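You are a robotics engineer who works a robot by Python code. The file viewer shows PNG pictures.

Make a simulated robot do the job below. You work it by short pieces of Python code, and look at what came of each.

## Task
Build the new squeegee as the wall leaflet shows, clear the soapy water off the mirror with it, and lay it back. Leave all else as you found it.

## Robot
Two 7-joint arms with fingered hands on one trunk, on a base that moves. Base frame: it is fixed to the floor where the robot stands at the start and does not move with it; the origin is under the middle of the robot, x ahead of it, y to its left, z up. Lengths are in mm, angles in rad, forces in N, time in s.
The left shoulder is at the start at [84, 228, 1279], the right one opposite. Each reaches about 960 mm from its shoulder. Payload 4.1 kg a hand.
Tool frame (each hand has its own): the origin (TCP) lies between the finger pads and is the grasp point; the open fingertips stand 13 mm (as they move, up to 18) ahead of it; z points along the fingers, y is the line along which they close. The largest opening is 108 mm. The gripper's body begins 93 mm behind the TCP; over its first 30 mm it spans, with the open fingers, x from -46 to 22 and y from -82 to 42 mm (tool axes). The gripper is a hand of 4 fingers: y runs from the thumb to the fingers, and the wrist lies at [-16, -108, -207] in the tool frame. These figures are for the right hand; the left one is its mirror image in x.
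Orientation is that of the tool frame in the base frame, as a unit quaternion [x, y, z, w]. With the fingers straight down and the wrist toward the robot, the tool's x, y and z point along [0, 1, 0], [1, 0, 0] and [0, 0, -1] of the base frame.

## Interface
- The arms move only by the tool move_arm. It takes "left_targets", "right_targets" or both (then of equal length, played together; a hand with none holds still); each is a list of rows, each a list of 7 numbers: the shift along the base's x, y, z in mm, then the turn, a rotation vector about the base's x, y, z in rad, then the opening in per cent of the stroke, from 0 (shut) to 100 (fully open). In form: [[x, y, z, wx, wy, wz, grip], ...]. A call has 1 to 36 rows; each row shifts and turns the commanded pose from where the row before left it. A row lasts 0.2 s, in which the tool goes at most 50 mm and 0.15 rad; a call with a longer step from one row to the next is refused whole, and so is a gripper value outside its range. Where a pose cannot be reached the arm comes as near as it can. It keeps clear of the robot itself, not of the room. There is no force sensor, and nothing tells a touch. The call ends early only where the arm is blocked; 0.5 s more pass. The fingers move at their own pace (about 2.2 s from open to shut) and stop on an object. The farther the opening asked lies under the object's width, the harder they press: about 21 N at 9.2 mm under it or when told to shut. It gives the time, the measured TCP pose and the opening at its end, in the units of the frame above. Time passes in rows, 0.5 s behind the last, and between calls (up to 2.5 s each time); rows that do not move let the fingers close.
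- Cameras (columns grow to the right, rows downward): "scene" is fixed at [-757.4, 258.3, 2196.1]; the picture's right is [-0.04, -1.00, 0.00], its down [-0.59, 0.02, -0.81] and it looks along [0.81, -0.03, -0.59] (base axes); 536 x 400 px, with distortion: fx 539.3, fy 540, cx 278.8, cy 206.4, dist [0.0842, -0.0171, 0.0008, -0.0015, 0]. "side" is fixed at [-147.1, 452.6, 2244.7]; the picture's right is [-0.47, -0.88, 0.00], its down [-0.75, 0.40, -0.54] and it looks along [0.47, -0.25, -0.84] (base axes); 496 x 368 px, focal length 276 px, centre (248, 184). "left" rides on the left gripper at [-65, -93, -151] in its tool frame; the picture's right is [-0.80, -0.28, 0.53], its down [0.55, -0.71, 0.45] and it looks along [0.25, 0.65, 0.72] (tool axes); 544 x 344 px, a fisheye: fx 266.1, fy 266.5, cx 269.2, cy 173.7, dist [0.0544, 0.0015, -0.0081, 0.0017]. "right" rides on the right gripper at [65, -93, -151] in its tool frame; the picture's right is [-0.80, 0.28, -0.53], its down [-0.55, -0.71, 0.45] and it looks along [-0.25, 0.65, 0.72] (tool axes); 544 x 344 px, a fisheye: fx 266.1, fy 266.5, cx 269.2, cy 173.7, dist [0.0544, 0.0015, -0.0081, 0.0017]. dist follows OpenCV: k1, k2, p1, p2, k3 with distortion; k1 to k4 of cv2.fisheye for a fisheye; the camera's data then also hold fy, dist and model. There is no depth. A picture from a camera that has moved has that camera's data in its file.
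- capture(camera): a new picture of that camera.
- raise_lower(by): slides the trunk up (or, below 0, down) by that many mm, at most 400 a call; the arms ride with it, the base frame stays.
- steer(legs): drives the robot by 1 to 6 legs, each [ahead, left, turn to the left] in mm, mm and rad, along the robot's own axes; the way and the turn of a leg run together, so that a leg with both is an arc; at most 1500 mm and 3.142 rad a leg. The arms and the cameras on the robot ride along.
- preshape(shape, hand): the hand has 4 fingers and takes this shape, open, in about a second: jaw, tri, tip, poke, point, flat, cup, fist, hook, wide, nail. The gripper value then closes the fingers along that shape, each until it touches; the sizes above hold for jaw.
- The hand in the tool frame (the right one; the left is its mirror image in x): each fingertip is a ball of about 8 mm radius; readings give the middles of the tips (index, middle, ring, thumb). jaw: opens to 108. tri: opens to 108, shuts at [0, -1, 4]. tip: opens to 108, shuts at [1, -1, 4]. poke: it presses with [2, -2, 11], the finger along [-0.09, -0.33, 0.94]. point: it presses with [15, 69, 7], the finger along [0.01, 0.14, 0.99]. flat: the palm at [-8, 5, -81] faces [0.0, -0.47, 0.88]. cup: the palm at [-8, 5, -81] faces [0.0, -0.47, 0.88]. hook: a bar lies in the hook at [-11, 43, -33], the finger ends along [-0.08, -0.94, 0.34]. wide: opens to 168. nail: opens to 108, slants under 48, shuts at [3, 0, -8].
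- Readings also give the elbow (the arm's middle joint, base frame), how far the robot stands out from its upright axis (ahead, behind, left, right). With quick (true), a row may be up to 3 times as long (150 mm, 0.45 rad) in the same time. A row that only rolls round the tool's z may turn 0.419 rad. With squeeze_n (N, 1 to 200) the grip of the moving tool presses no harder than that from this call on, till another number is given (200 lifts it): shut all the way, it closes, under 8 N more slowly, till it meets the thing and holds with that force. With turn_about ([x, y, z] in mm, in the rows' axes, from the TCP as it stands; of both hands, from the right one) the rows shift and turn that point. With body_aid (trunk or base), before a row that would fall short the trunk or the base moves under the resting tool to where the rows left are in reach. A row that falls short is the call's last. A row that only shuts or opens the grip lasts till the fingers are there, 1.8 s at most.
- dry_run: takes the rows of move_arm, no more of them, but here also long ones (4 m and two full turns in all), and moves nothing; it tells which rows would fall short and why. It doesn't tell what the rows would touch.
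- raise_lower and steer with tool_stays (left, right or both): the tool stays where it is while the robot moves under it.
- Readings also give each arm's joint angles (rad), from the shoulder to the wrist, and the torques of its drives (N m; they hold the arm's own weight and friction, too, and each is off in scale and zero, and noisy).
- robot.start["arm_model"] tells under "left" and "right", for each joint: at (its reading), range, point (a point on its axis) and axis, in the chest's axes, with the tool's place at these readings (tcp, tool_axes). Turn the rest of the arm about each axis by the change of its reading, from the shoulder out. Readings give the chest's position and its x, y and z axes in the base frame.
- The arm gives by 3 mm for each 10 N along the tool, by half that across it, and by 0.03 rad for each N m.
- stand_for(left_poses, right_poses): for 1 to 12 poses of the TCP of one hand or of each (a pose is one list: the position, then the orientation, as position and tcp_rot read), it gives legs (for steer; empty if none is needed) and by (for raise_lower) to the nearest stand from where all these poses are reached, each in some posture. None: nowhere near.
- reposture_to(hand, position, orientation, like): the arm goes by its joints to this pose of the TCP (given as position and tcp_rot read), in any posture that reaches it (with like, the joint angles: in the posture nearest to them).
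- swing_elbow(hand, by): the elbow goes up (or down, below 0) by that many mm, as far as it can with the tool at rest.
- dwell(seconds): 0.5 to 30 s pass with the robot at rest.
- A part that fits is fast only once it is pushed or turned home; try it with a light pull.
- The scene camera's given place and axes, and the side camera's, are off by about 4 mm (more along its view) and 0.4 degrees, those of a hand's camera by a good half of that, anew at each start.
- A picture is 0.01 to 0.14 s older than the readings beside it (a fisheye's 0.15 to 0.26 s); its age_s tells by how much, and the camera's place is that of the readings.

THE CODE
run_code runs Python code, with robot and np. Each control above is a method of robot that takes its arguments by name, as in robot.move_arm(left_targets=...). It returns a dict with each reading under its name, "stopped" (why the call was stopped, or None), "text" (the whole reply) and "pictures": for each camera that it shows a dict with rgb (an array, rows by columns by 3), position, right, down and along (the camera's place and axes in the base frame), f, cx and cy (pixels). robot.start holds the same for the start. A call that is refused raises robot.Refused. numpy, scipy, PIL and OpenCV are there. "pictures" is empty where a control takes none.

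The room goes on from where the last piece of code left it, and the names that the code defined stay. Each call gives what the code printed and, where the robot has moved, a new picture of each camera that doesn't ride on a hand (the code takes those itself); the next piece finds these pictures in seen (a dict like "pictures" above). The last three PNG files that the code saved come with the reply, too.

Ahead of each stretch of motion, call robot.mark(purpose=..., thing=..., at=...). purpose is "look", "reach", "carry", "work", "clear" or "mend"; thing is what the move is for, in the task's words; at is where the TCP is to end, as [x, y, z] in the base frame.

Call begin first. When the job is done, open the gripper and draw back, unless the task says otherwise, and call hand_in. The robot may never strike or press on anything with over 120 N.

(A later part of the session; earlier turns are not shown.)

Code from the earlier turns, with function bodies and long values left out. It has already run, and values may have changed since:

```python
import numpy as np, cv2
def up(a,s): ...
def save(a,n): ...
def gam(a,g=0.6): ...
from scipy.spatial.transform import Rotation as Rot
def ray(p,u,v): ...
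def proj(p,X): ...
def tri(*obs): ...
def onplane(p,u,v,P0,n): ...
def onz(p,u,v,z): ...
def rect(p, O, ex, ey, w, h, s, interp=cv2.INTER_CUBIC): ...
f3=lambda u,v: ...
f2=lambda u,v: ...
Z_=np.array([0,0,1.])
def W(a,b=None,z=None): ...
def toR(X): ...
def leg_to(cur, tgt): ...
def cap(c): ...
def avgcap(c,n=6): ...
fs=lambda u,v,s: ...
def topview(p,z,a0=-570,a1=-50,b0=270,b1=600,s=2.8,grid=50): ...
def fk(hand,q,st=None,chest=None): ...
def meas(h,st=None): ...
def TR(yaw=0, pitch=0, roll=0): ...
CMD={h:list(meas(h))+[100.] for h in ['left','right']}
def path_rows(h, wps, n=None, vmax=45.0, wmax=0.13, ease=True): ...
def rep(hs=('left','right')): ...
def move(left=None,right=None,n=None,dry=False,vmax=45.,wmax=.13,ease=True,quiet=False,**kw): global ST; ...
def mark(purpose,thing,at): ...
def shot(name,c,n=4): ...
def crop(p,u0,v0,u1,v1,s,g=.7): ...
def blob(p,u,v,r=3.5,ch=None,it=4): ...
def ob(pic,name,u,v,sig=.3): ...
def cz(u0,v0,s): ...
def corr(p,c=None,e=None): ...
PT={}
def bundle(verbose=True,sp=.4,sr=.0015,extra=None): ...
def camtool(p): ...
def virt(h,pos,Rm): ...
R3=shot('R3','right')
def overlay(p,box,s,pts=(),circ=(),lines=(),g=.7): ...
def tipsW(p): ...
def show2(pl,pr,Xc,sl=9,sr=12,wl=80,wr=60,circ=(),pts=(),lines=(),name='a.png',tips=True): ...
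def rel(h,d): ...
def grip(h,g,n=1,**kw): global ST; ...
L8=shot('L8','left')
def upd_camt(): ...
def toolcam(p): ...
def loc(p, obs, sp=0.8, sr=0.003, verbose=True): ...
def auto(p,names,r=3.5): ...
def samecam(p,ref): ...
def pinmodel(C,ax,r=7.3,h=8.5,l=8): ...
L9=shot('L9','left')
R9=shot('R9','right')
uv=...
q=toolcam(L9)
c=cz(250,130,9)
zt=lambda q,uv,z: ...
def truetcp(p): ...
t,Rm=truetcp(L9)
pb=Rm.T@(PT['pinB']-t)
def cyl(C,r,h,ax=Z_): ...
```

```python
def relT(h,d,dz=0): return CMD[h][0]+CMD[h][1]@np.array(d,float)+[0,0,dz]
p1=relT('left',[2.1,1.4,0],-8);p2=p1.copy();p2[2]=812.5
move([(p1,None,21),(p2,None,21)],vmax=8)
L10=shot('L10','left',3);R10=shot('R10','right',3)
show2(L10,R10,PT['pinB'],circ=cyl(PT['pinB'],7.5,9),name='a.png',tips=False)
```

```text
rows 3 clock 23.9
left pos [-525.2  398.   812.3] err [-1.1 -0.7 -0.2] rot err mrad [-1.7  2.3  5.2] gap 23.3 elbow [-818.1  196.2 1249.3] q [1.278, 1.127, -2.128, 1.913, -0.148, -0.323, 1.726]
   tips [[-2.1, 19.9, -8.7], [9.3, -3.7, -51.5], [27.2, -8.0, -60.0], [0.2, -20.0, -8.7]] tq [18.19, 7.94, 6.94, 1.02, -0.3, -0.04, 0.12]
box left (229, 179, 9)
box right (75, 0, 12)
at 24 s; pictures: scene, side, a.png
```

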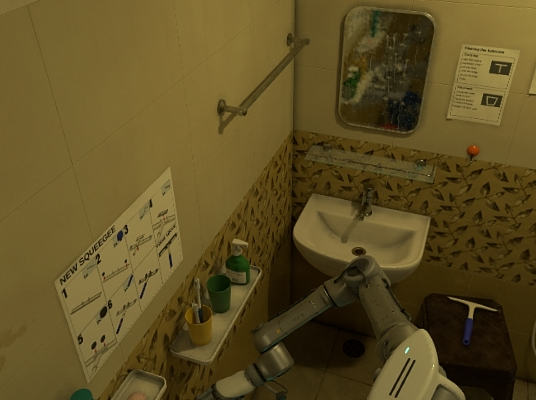

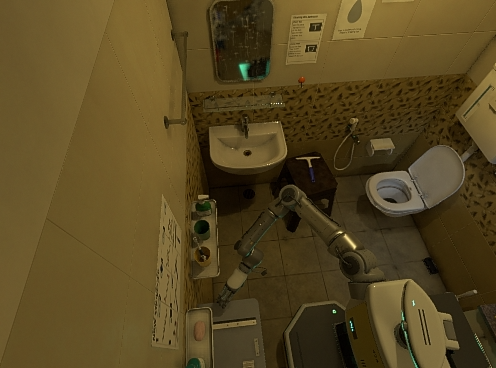

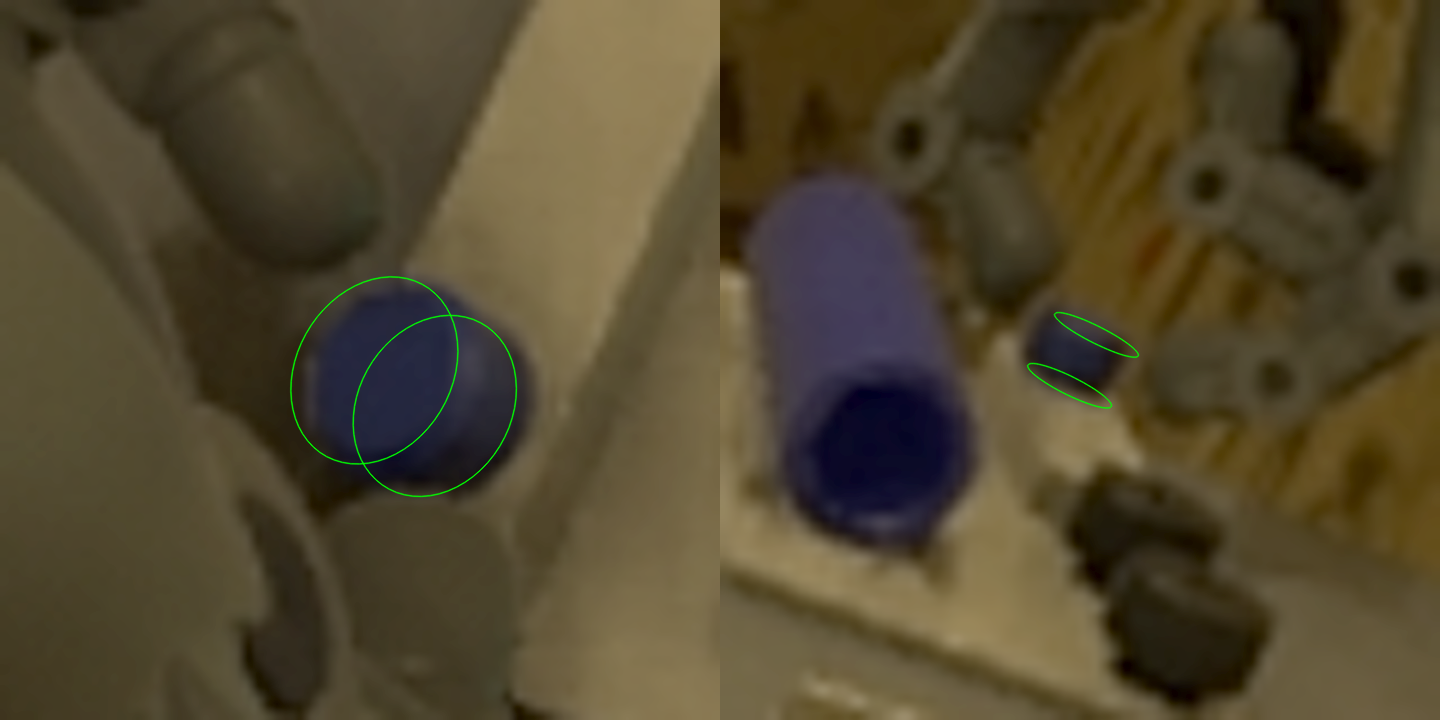

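```python
q=toolcam(L10);c=cz(229,179,9)
print('pin top',zt(q,c(390,378),-8.5))
move([(rel('left',[0,0,-2.5]),None,21)])
L11=shot('L11','left',3);R11=shot('R11','right',3)
show2(L11,R11,PT['pinB'],name='a.png',tips=False)
```

```text
pin top [-2.6  0.  -8.5]
rows 1 clock 24.3
left pos [-523.5  398.8  811.1] err [0.6 0.1 1.1] rot err mrad [0.3 2.  5.2] gap 23.5 elbow [-815.7  195.9 1247.9] q [1.272, 1.124, -2.124, 1.909, -0.15, -0.325, 1.726]
   tips [[-2.1, 19.9, -8.7], [9.3, -3.7, -51.5], [27.2, -8.0, -60.0], [0.2, -20.0, -8.7]] tq [16.5, 6.16, 6.02, 0.53, -0.12, 0.08, 0.04]
box left (227, 180, 9)
box right (75, 0, 12)
at 24 s; pictures: scene, side, a.png
```

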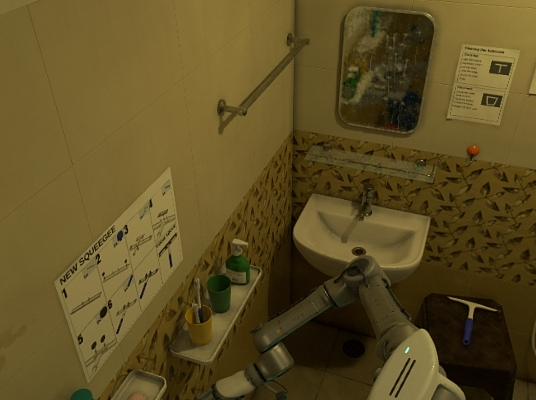

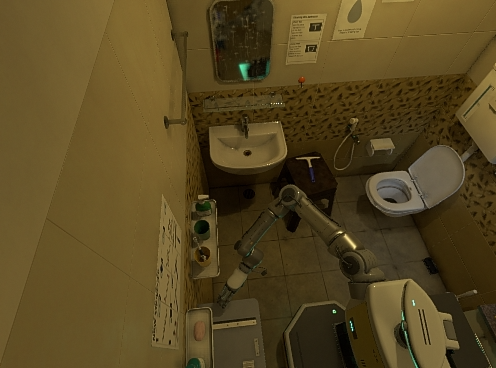

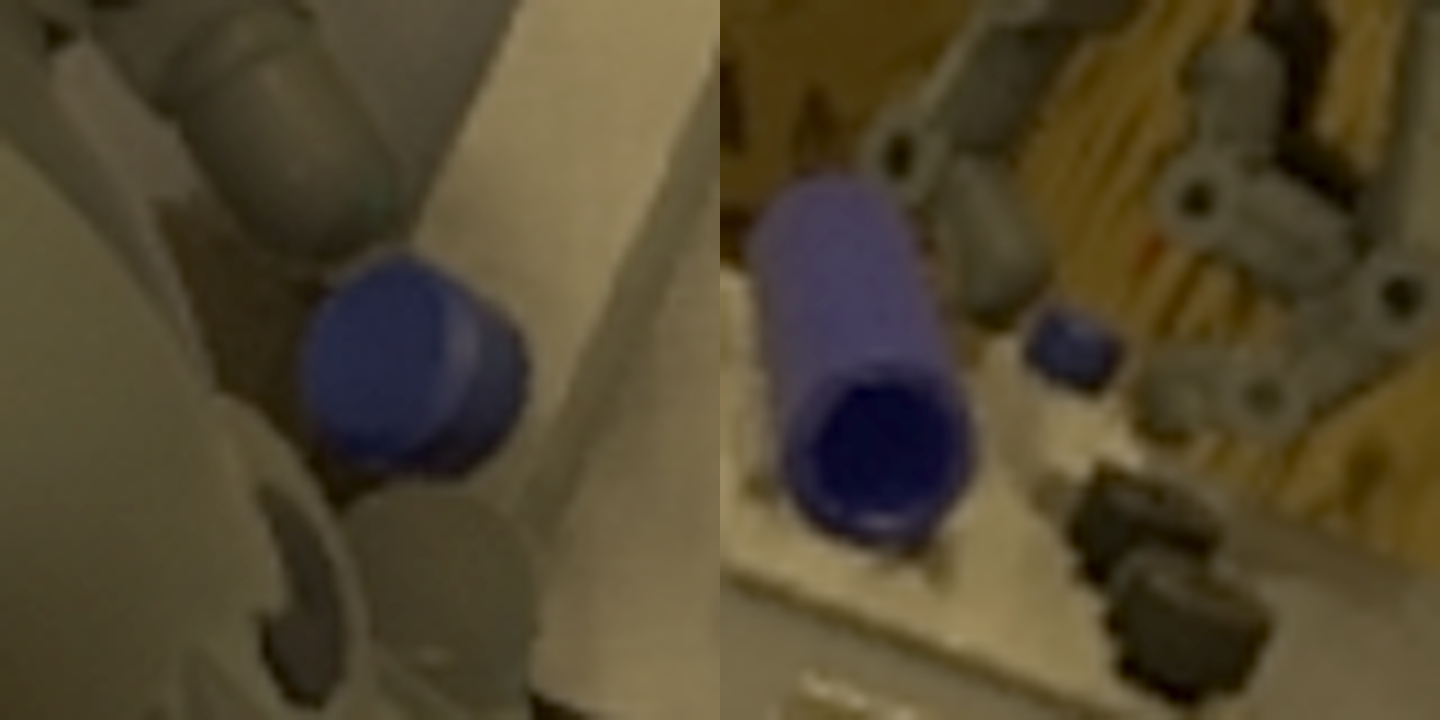

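```python
q=toolcam(L11);c=cz(227,180,9)
print('pin top',zt(q,c(383,358),-9.7))
def force(h,st1,st0):
    p,Rt,pts,axs=fk(h,st1[h+'_joint angles'],st1)
    J=np.cross(axs,p-pts)/1000
    d=np.array(st1[h+'_joint torques'])-np.array(st0[h+'_joint torques'])
    w=np.array([1,1,1,1,3,3,3.])
    F=np.linalg.lstsq(J*w[:,None],-d*w,rcond=None)[0];return toR(F)
print('F',force('left',L11['st'],L10['st']),force('left',L10['st'],L9['st']))
grip('left',0,squeeze_n=4)
L12=shot('L12','left',3);R12=shot('R12','right',3)
show2(L12,R12,PT['pinB'],name='a.png',tips=False)
```

```text
pin top [-1.4  1.3 -9.7]
F [-2.2 -1.8  6.2] [ 1.   1.2 -1.8]
left pos [-523.7  398.4  811.6] err [ 0.4 -0.3  1.6] rot err mrad [-1.7  2.3  5.2] gap 16.7 elbow [-818.1  195.2 1249.3] q [1.274, 1.124, -2.126, 1.911, -0.148, -0.323, 1.726]
   tips [[-2.1, 18.4, -7.7], [9.3, -3.7, -51.5], [27.2, -8.0, -60.0], [-1.2, -13.6, -8.5]] tq [17.15, 6.26, 5.74, 0.52, -0.02, -0.01, 0.04]
box left (228, 178, 9)
box right (76, 0, 12)
at 25 s; pictures: scene, side, a.png
```

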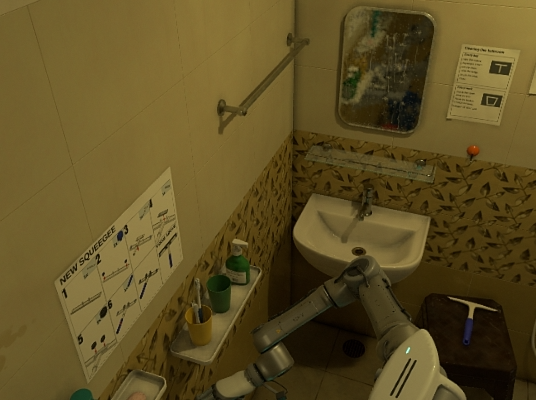

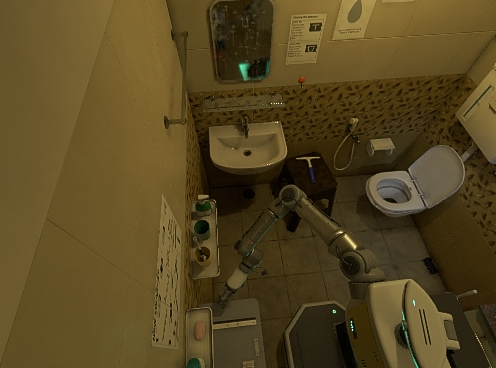

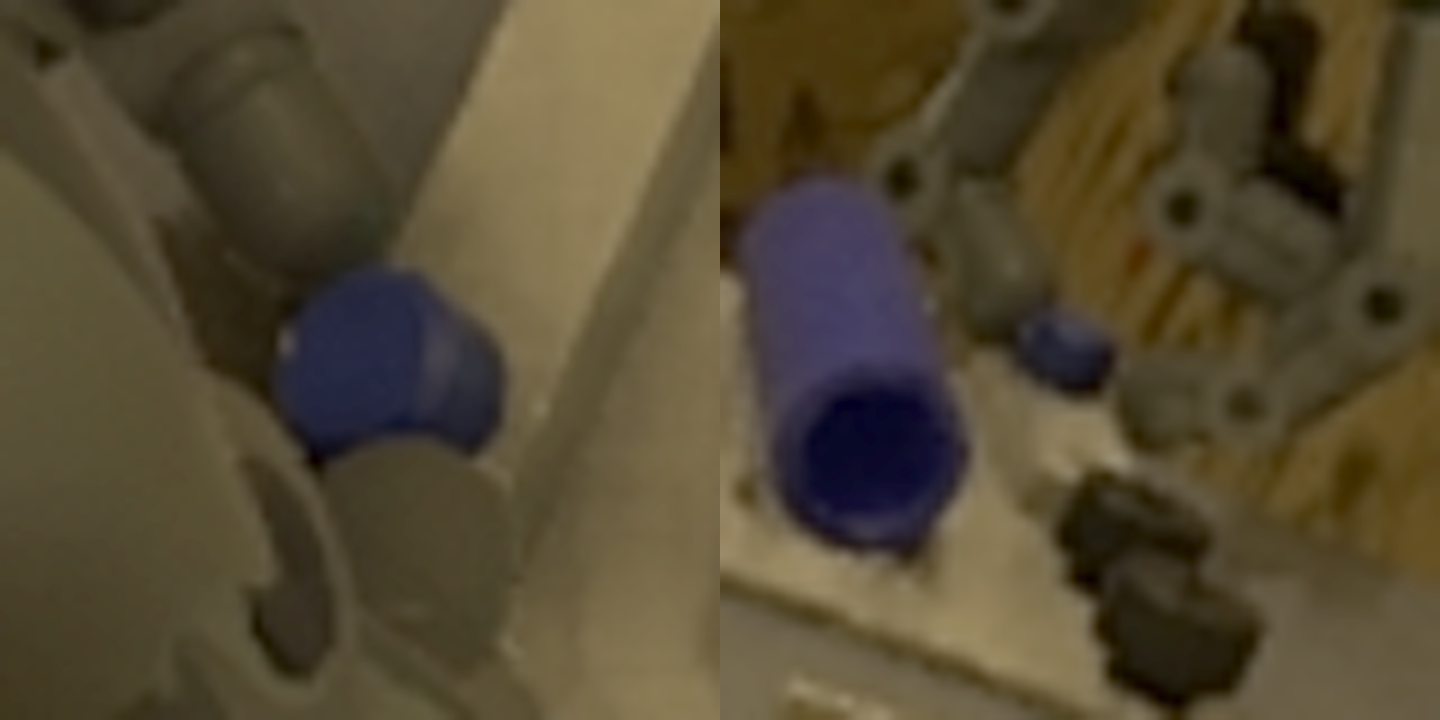

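```python
move([(rel('left',[0,0,2.2]),None,0)],n=2)
L13=shot('L13','left',3);R13=shot('R13','right',3)
show2(L13,R13,PT['pinB'],name='a.png',tips=False)
print('F',force('left',L13['st'],L10['st']))
```

```text
rows 2 clock 26.1
left pos [-524.3  399.   812. ] err [-0.2  0.3 -0.2] rot err mrad [-1.4  4.3  5.2] gap 16.1 elbow [-818.1  195.2 1249.3] q [1.274, 1.126, -2.124, 1.911, -0.147, -0.325, 1.724]
   tips [[-2.2, 15.7, -7.9], [8.6, -3.5, -58.2], [26.1, -6.8, -66.7], [-0.2, -13.2, -9.4]] tq [18.26, 6.16, 6.74, 1.69, -0.29, 0.34, 0.11]
box left (229, 180, 9)
box right (75, 0, 12)
F [-2.6 -0.3  1.9]
at 26 s; pictures: scene, side, a.png
```

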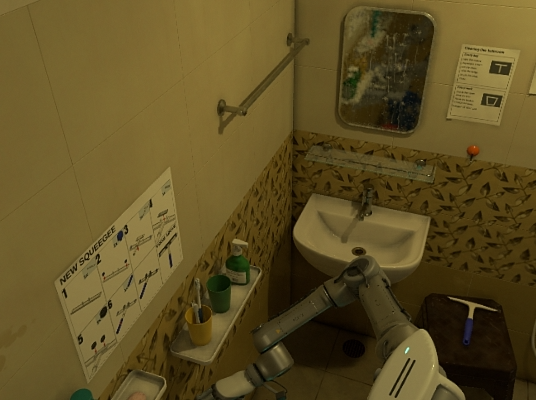

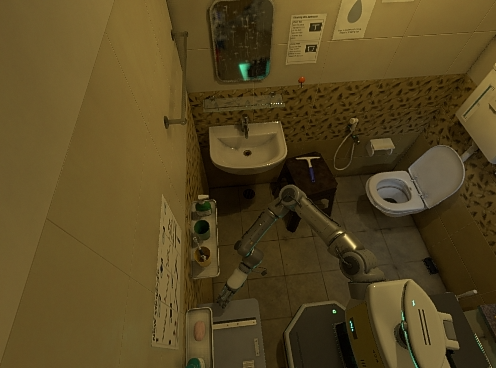

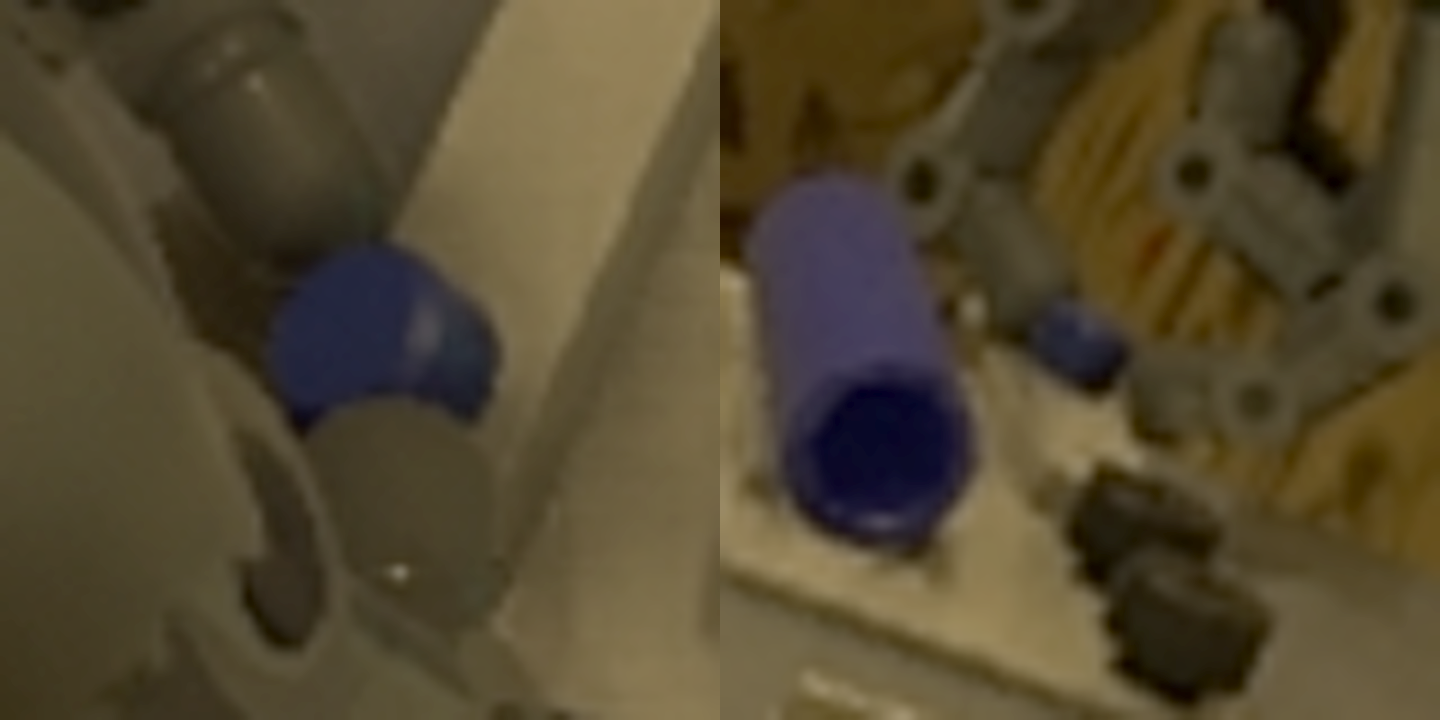

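```python
mark('carry','second blue pin',PT['hF'])
move([(rel('left',[0,0,4]),None,0)],n=1)
L14=shot('L14','left',3);R14=shot('R14','right',3)
save(np.vstack([np.hstack([crop(p,235,185,305,255,8,.6) for p in (L13,L14)]),np.hstack([crop(p,88,8,128,48,14,.6) for p in (R13,R14)])]),'a.png')
```

```text
rows 1 clock 26.8
left pos [-524.   398.4  816.5] err [ 0.2 -0.3  0.3] rot err mrad [-1.4  4.3  5.2] gap 13.1 elbow [-821.   196.9 1254.5] q [1.286, 1.133, -2.131, 1.922, -0.141, -0.325, 1.721]
   tips [[-1.7, 15.2, -7.9], [8.6, -3.5, -58.2], [27.4, -5.6, -66.2], [-2.1, -12.6, -8.8]] tq [18.53, 6.81, 6.32, 0.45, -0.15, 0.13, 0.06]
at 27 s; pictures: scene, side, a.png
```

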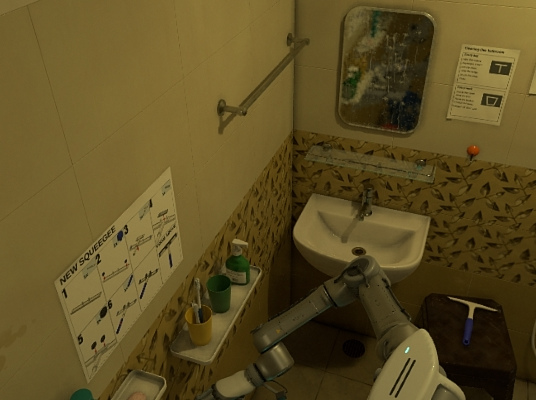

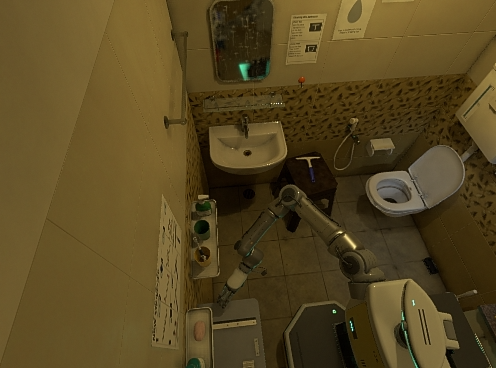

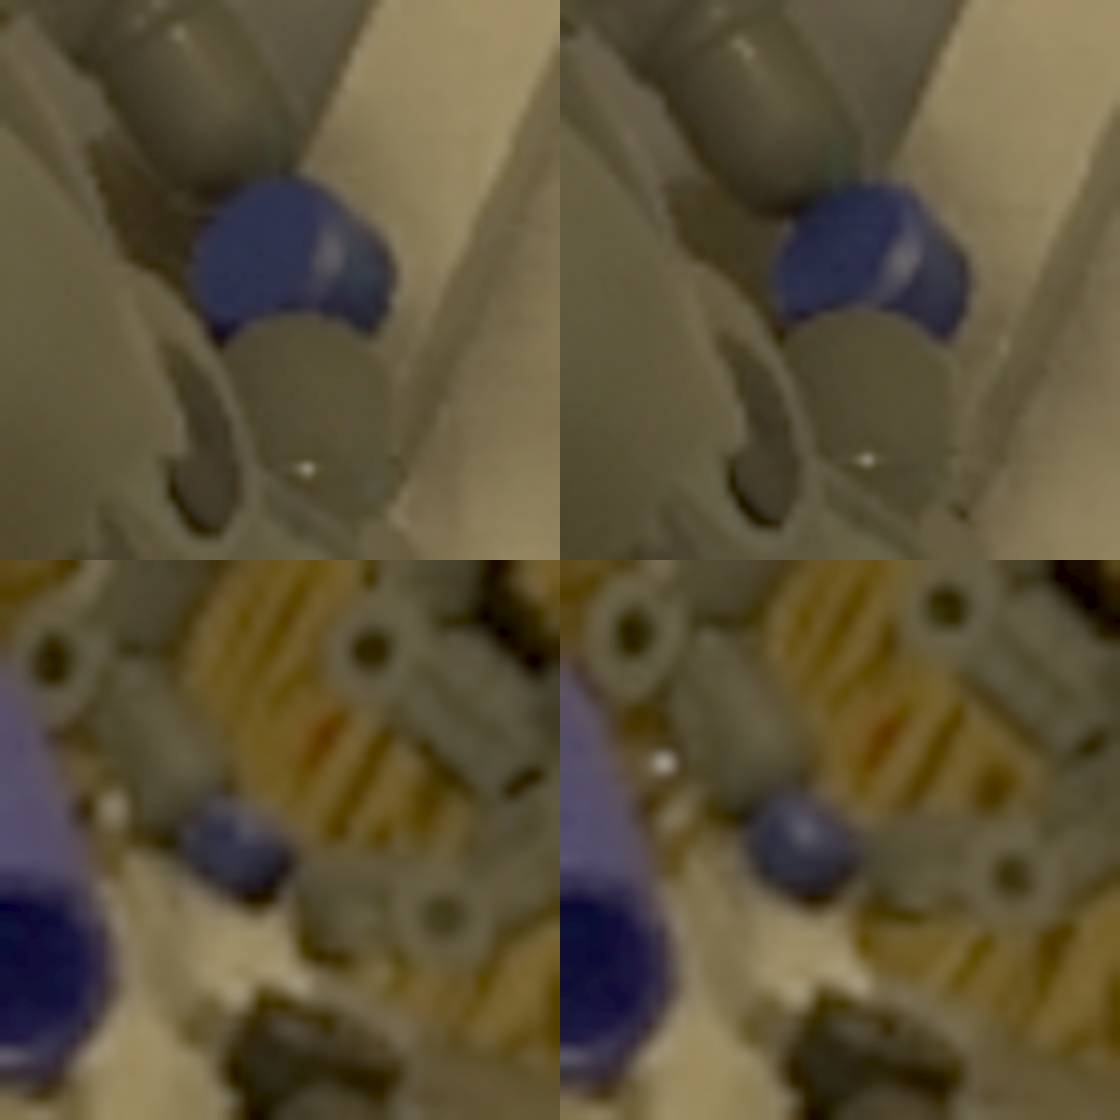

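```python
mark('mend','second blue pin',PT['pinB'])
grip('left',21)
move([(W(-523.4,398,846),TR(-25),21)],vmax=15)
ST=robot.preshape(shape='tip',hand='left')
move([(W(-523.2,398.6,840),TR(0,-2.5),21)],n=9)
L15=shot('L15','left',3);R15=shot('R15','right',3)
show2(L15,R15,PT['pinB']+[0,0,8],circ=cyl(PT['pinB'],7.3,9),name='a.png',tips=False)
save(up(gam(L15['rgb']),2.5),'b.png')
```

```text
left pos [-524.   398.3  816.2] err [ 0.1 -0.5  0. ] rot err mrad [-1.4  4.3  5.2] gap 23.5 elbow [-821.   196.9 1254.5] q [1.286, 1.131, -2.131, 1.922, -0.141, -0.325, 1.721]
   tips [[-1.7, 19.0, -7.8], [9.1, -5.2, -50.9], [27.1, -7.0, -61.1], [0.2, -18.8, -8.6]] tq [18.44, 7.26, 6.64, 0.73, -0.2, 0.02, 0.09]
rows 3 clock 29.4
left pos [-522.2  396.8  847.1] err [ 1.2 -1.2  1.1] rot err mrad [ 2. -0.  2.] gap 23.5 elbow [-816.3  195.2 1271. ] q [1.349, 1.152, -2.15, 2.075, 0.0, -0.592, 1.824]
   tips [[-1.7, 19.0, -7.8], [9.1, -5.2, -50.9], [27.5, -7.4, -59.8], [0.2, -18.8, -8.6]] tq [18.26, 6.28, 6.59, 1.21, -0.45, -0.11, 0.09]
rows 9 clock 32.6
left pos [-523.4  398.2  839.3] err [-0.2 -0.4 -0.7] rot err mrad [-2.8 -0.2  4.4] gap 19.9 elbow [-808.7  207.3 1239.3] q [1.248, 1.073, -2.059, 2.15, 0.098, -1.033, 2.084]
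   tips [[-0.5, 18.6, 5.9], [8.7, -3.9, -50.8], [27.5, -7.4, -59.8], [0.7, -19.9, 3.8]] tq [18.15, 6.54, 6.53, 1.64, -0.83, -0.36, 0.03]
box left (242, 190, 9)
box right (77, 0, 12)
at 33 s; pictures: scene, side, a.png, b.png
```

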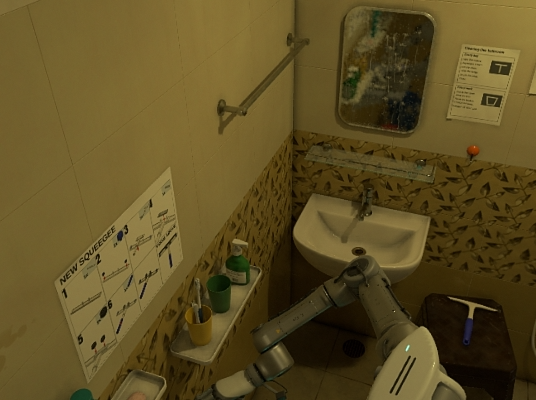

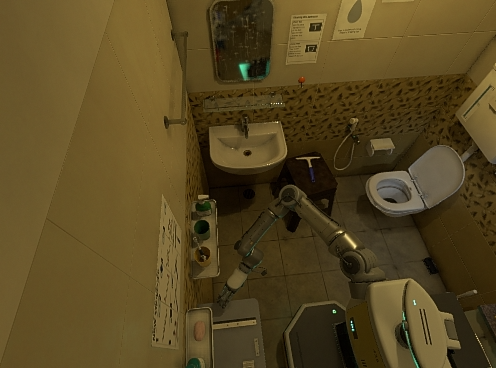

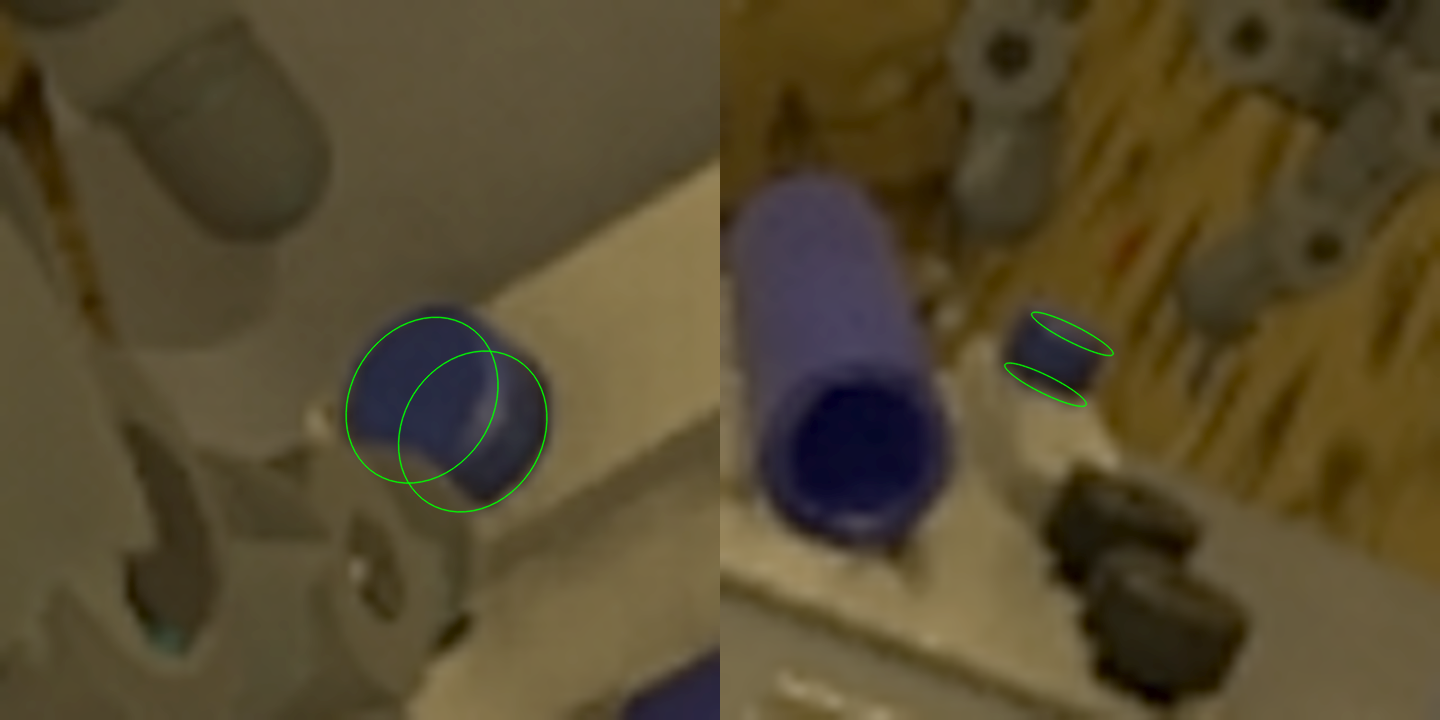

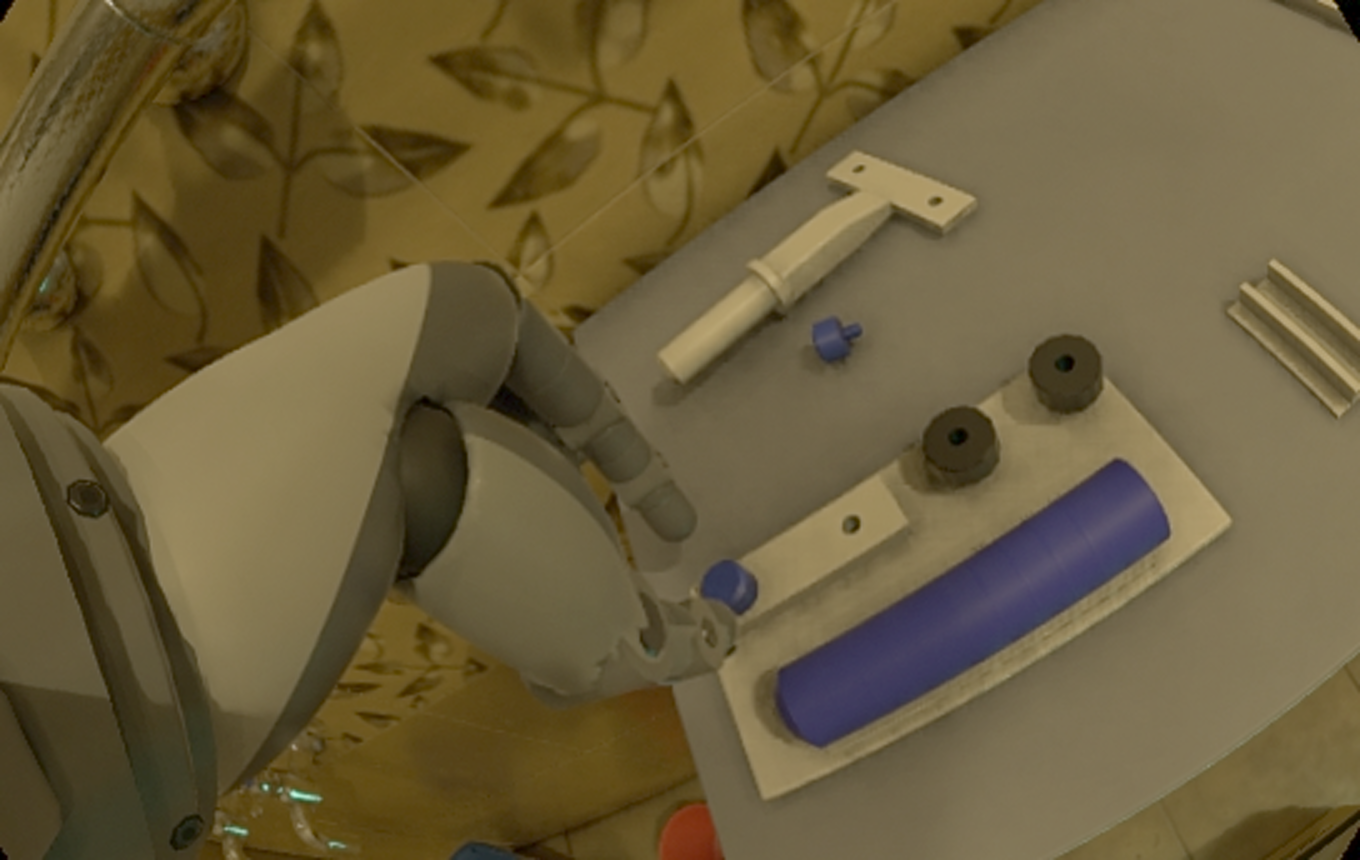

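```python
o=auto(L15,['n1','n2']);o.update(auto(L15,['blkA'],4.2));o['nutA']=blob(L15,*fs(1065,363,2.5),r=4);o['nutB']=blob(L15,*fs(957,436,2.5),r=4);loc(L15,o)
t,Rm=truetcp(L15);print('tcp',toR(t),toR(CMD['left'][0]),1e3*toR(Rot.from_matrix(Rm@CMD['left'][1].T).as_rotvec()))
c=cz(242,190,9);Xp=onz(corr(L15),*c(421,393),821);print('pin',toR(Xp))
tgt=Xp-Rm@np.array([0.3,-0.3,4]);tgt[2]=820.5
d=tgt-t;print('shift',toR(d))
move([(CMD['left'][0]+d*[1,1,.4],None,21),(CMD['left'][0]+d,None,21)],vmax=7)
L16=shot('L16','left',3);R16=shot('R16','right',3)
show2(L16,R16,PT['pinB'],name='a.png',tips=False)
print('F',force('left',L16['st'],L15['st']))
```

```text
loc [-0.2 -0.3  0.8] [-0.4 -1.  -7.8] res [ 0.1  0.   0.2 -0.2 -0.3  0.1 -0.  -0.2  0.   0.1]
tcp [-524.1  398.   839.1] [-523.2  398.6  840. ] [-3.1 -2.7 -4. ]
pin [-523.5  398.4  821. ]
shift [  0.8   0.5 -18.6]
rows 3 clock 33.5
left pos [-521.8  399.4  822.1] err [0.6 0.3 0.7] rot err mrad [-2.8 -0.1  2.4] gap 19.9 elbow [-804.6  209.3 1226.8] q [1.21, 1.049, -2.051, 2.107, 0.072, -1.023, 2.091]
   tips [[-0.5, 18.6, 5.9], [8.7, -3.9, -50.8], [27.5, -7.4, -59.8], [0.7, -19.9, 3.8]] tq [17.6, 7.55, 6.93, 2.2, -0.94, -0.28, 0.12]
box left (235, 186, 9)
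box right (75, 0, 12)
F [ 0.7  2.1 -2.4]
at 34 s; pictures: scene, side, a.png
```

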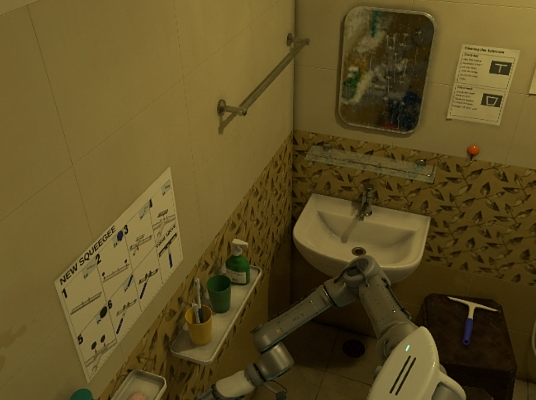

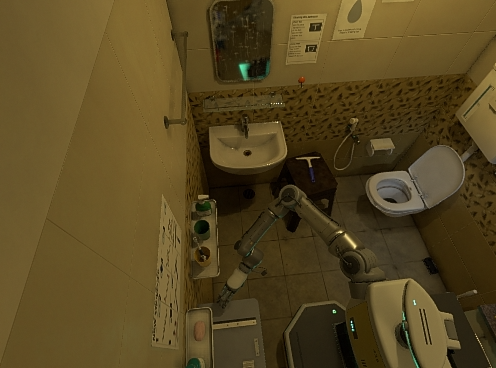

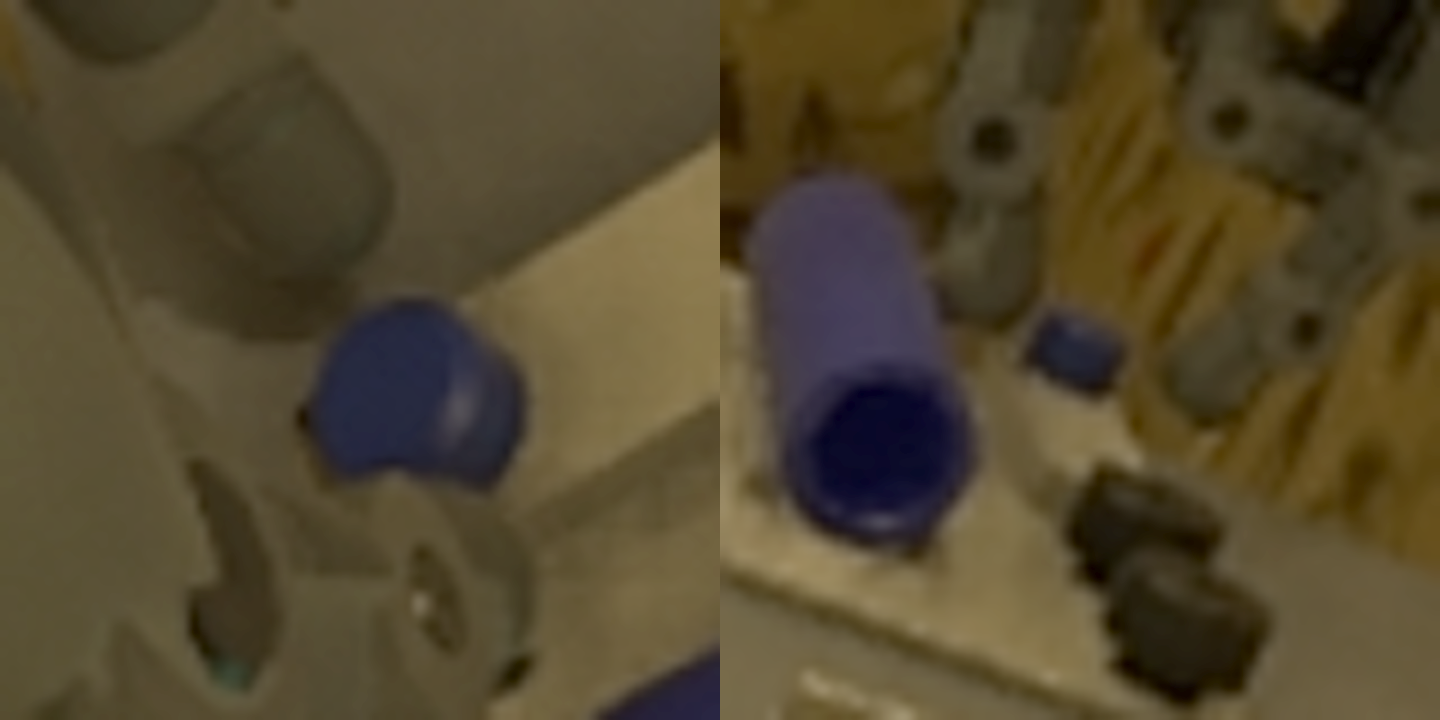

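```python
def marks(p,names,rs={'n1':3.3,'n2':3.5,'blkA':4.5,'nutA':4.2,'nutB':4.2,'p1':3.5,'p2':3.5,'hF':4,'hN':4}):
    o={}
    for k in names: o.update(auto(p,[k],rs.get(k,3.5)))
    return o
loc(L16,marks(L16,['n1','n2','blkA','nutA','nutB']))
t,Rm=truetcp(L16);print('tcp',toR(t),toR(CMD['left'][0]),1e3*toR(Rot.from_matrix(Rm@CMD['left'][1].T).as_rotvec()))
c=cz(235,186,9)
for z in (820,821): Xp=onz(corr(L16),*c(388,385),z);print('pin',toR(Xp),Rm.T@(Xp-t))
TIP0=np.array([[-0.7,18,4.3],[1.3,-19.7,3.7]])
tw=t+TIP0@Rm.T;print(toR(tw))
save(np.hstack([overlay(L16,(245,190,305,255),11,circ=cyl(Xp,7.2,9)+[(x,7,None) for x in tw]),overlay(samecam(R16,R3),(88,5,128,48),int(715/43),circ=cyl(Xp,7.2,9)+[(x,7,None) for x in tw])[:715].repeat(1,0)[np.clip(np.arange(715),0,687)]]),'a.png')
```

```text
loc [0.3 0.3 4.3] [-1.1 -0.3 -1.7] res [ 0.1  0.   0.   0.  -0.4  0.   0.1 -0.1  0.1 -0.1]
tcp [-523.1  399.1  824.5] [-522.4  399.1  821.4] [-3.7 -2.9 -0.5]
pin [-523.8  399.4  820. ] [0.7 0.1 4.5]
pin [-523.4  398.8  821. ] [ 0.3 -0.5  3.5]
[[-522.3  417.3  820.9]
 [-524.4  379.6  820. ]]
at 34 s; pictures: a.png
```

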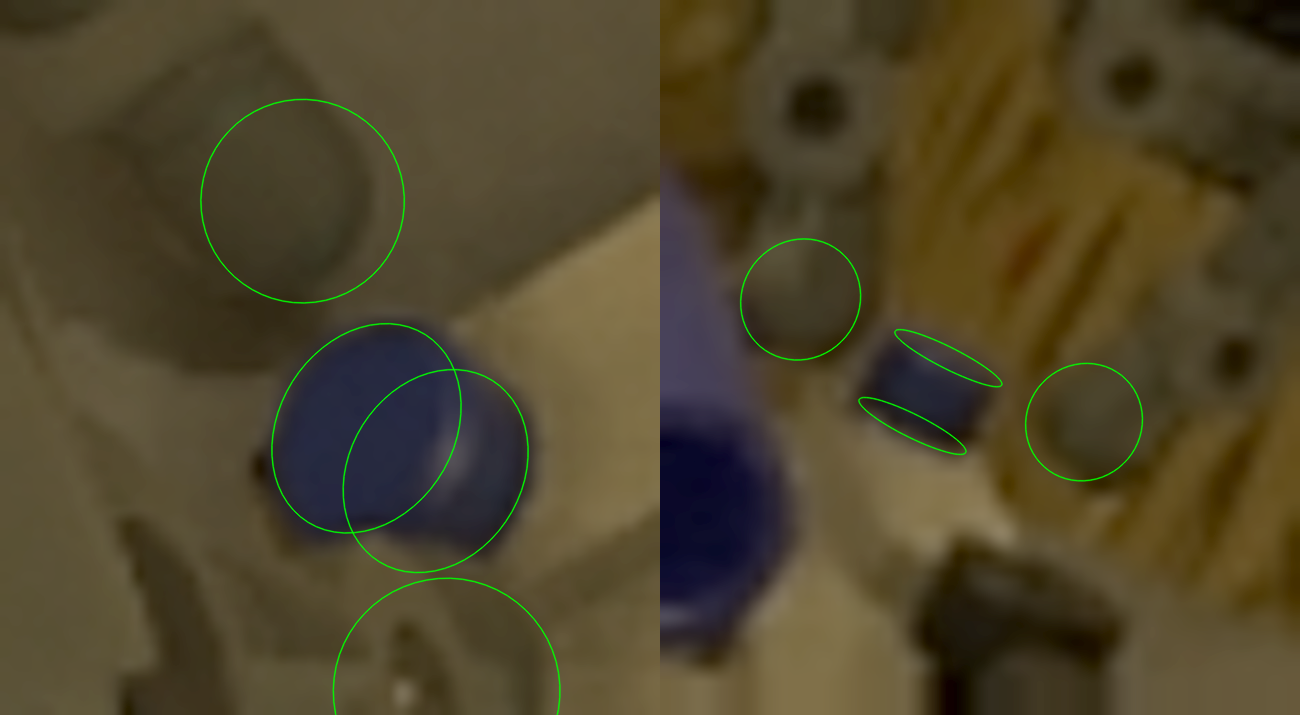

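```python
L17=shot('L17','left',3);R17=shot('R17','right',3)
print(L16['age_s'],L17['age_s'],toR(L16['position']),toR(L17['position']))
loc(L17,marks(L17,['n1','n2','blkA','nutA','nutB']))
t,Rm=truetcp(L17);print('tcp',toR(t),toR(CMD['left'][0]),1e3*toR(Rot.from_matrix(Rm@CMD['left'][1].T).as_rotvec()))
tw=t+TIP0@Rm.T;print(toR(tw));print(Rm.T@(Xp-t))
save(np.hstack([overlay(L17,(245,190,305,255),11,circ=cyl(Xp,7.2,9)+[(x,7,None) for x in tw]),overlay(samecam(R17,R3),(88,5,128,48),16,circ=cyl(Xp,7.2,9)+[(x,7,None) for x in tw])[np.clip(np.arange(715),0,687)]]),'a.png')
```

```text
0.225 0.225 [-458.8  300.6  968.4] [-458.8  300.6  968.4]
loc [0.3 0.2 4.3] [-1.  -0.2 -1.6] res [ 0.1  0.   0.   0.  -0.4  0.   0.1 -0.1  0.1 -0.1]
tcp [-523.1  399.1  824.5] [-522.4  399.1  821.4] [-3.6 -2.8 -0.5]
[[-522.3  417.2  820.9]
 [-524.3  379.5  820. ]]
[ 0.3 -0.5  3.5]
at 34 s; pictures: a.png
```

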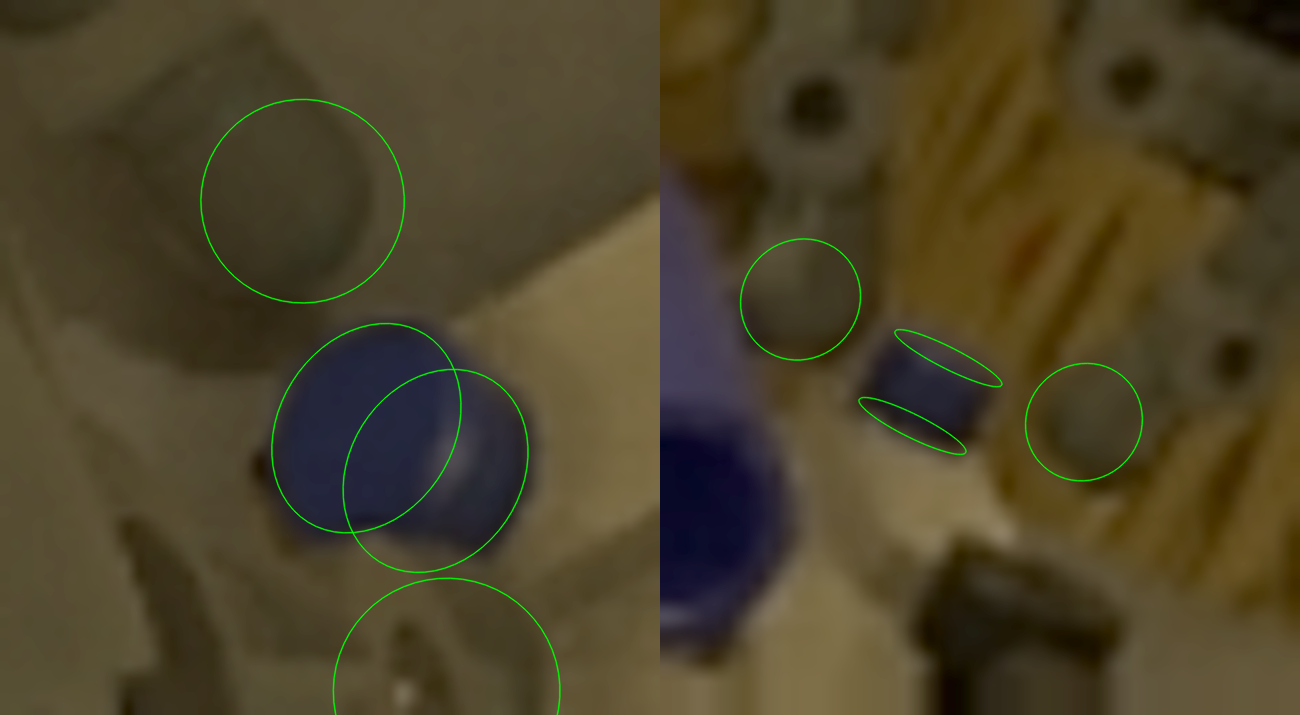

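```python
def wait(s=.5):
    global ST
    ST=robot.dwell(seconds=s)
wait();rep(['left'])
L17=shot('L17','left',3);R17=shot('R17','right',3)
loc(L17,marks(L17,['n1','n2','blkA','nutA','nutB']))
t,Rm=truetcp(L17);print('tcp',toR(t),toR(CMD['left'][0]),1e3*toR(Rot.from_matrix(Rm@CMD['left'][1].T).as_rotvec()))
tw=t+TIP0@Rm.T;print(toR(tw));print(Rm.T@(Xp-t))
save(np.hstack([overlay(L17,(245,190,305,255),11,circ=cyl(Xp,7.2,9)+[(x,7,None) for x in tw]),overlay(samecam(R17,R3),(88,5,128,48),16,circ=cyl(Xp,7.2,9)+[(x,7,None) for x in tw])[np.clip(np.arange(715),0,687)]]),'a.png')
```

```text
left pos [-521.9  399.2  822.3] err [0.5 0.1 0.9] rot err mrad [-2.8 -0.1  2.4] gap 19.9 elbow [-804.6  209.3 1226.8] q [1.21, 1.049, -2.051, 2.107, 0.07, -1.023, 2.091]
   tips [[-0.5, 18.6, 5.9], [8.7, -3.9, -50.8], [27.5, -7.4, -59.8], [0.7, -19.9, 3.8]] tq [17.64, 7.61, 6.49, 2.04, -0.89, -0.29, 0.09]
loc [0.2 0.2 0.5] [-1.2  0.5 -1.2] res [-0.1  0.1  0.2 -0.  -0.3 -0.1  0.1 -0.   0.  -0. ]
tcp [-523.2  398.9  820.8] [-522.4  399.1  821.4] [-3.5 -2.2  0.4]
[[-522.5  417.1  817.3]
 [-524.5  379.4  816.3]]
[ 0.2 -0.2 -0.2]
at 34 s; pictures: scene, side, a.png
```

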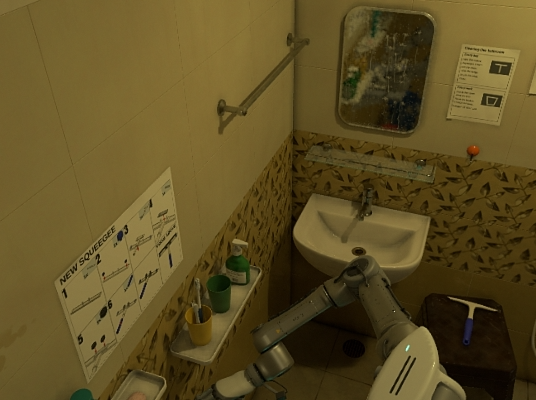

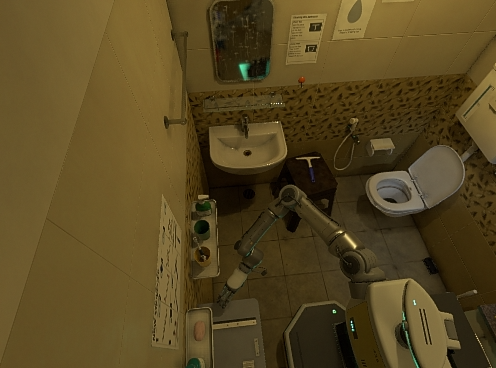

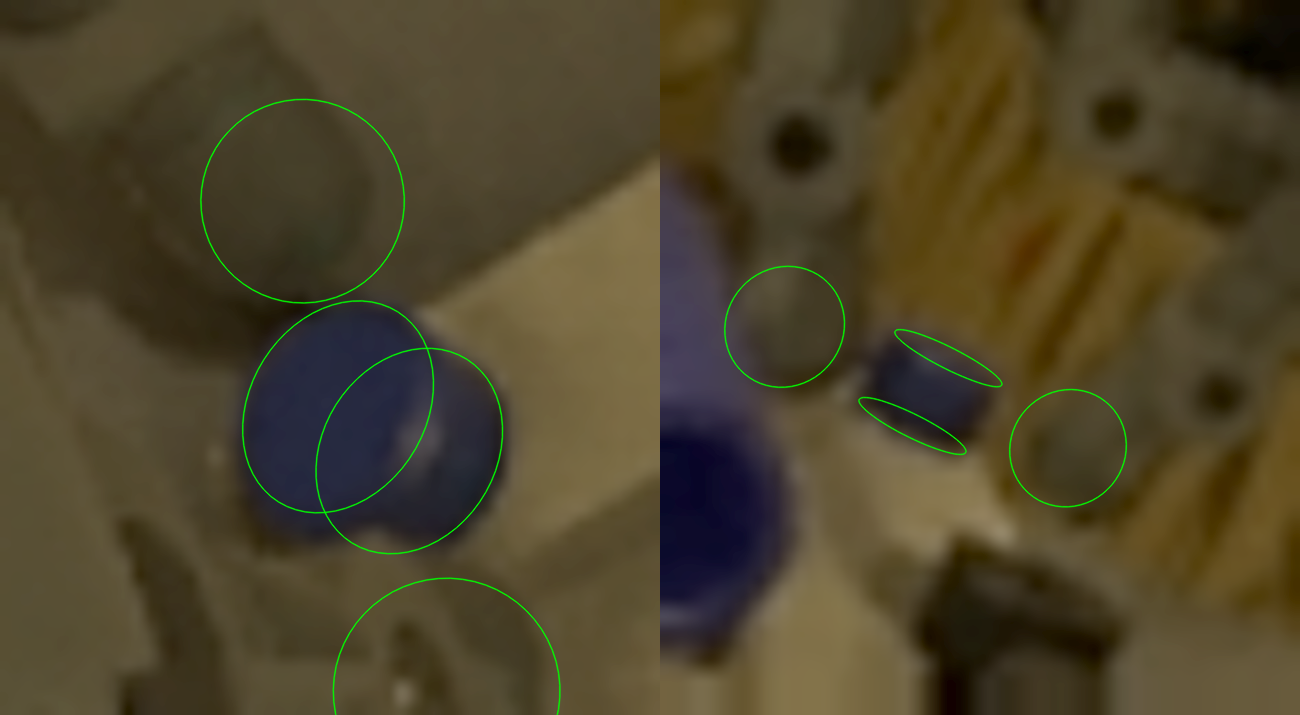

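```python
grip('left',0,squeeze_n=4);wait(1.0);rep(['left'])
L18=shot('L18','left',3);R18=shot('R18','right',3)
save(np.vstack([np.hstack([crop(p,235,185,305,255,8,.6) for p in (L17,L18)]),np.hstack([crop(p,88,8,128,48,14,.6) for p in (R17,R18)])]),'a.png')
```

```text
left pos [-522.2  397.9  821.5] err [ 0.1 -1.2  0.1] rot err mrad [-2.8 -0.1  2.4] gap 10.8 elbow [-803.4  206.7 1224.8] q [1.208, 1.047, -2.049, 2.107, 0.073, -1.025, 2.091]
   tips [[-1.3, 11.3, 5.1], [9.0, -3.6, -55.6], [27.5, -8.1, -65.0], [0.7, -16.4, 3.0]] tq [17.84, 6.91, 6.29, 1.77, -0.76, -0.2, 0.05]
left pos [-522.2  397.9  821.5] err [ 0.1 -1.2  0.1] rot err mrad [-2.8 -0.1  2.4] gap 10.8 elbow [-803.4  206.7 1224.8] q [1.21, 1.047, -2.049, 2.107, 0.073, -1.025, 2.091]
   tips [[-1.3, 11.3, 5.1], [8.5, -4.2, -59.1], [27.6, -5.8, -66.8], [0.7, -16.4, 3.0]] tq [17.58, 6.91, 6.46, 1.7, -0.84, -0.19, 0.11]
at 36 s; pictures: scene, side, a.png
```

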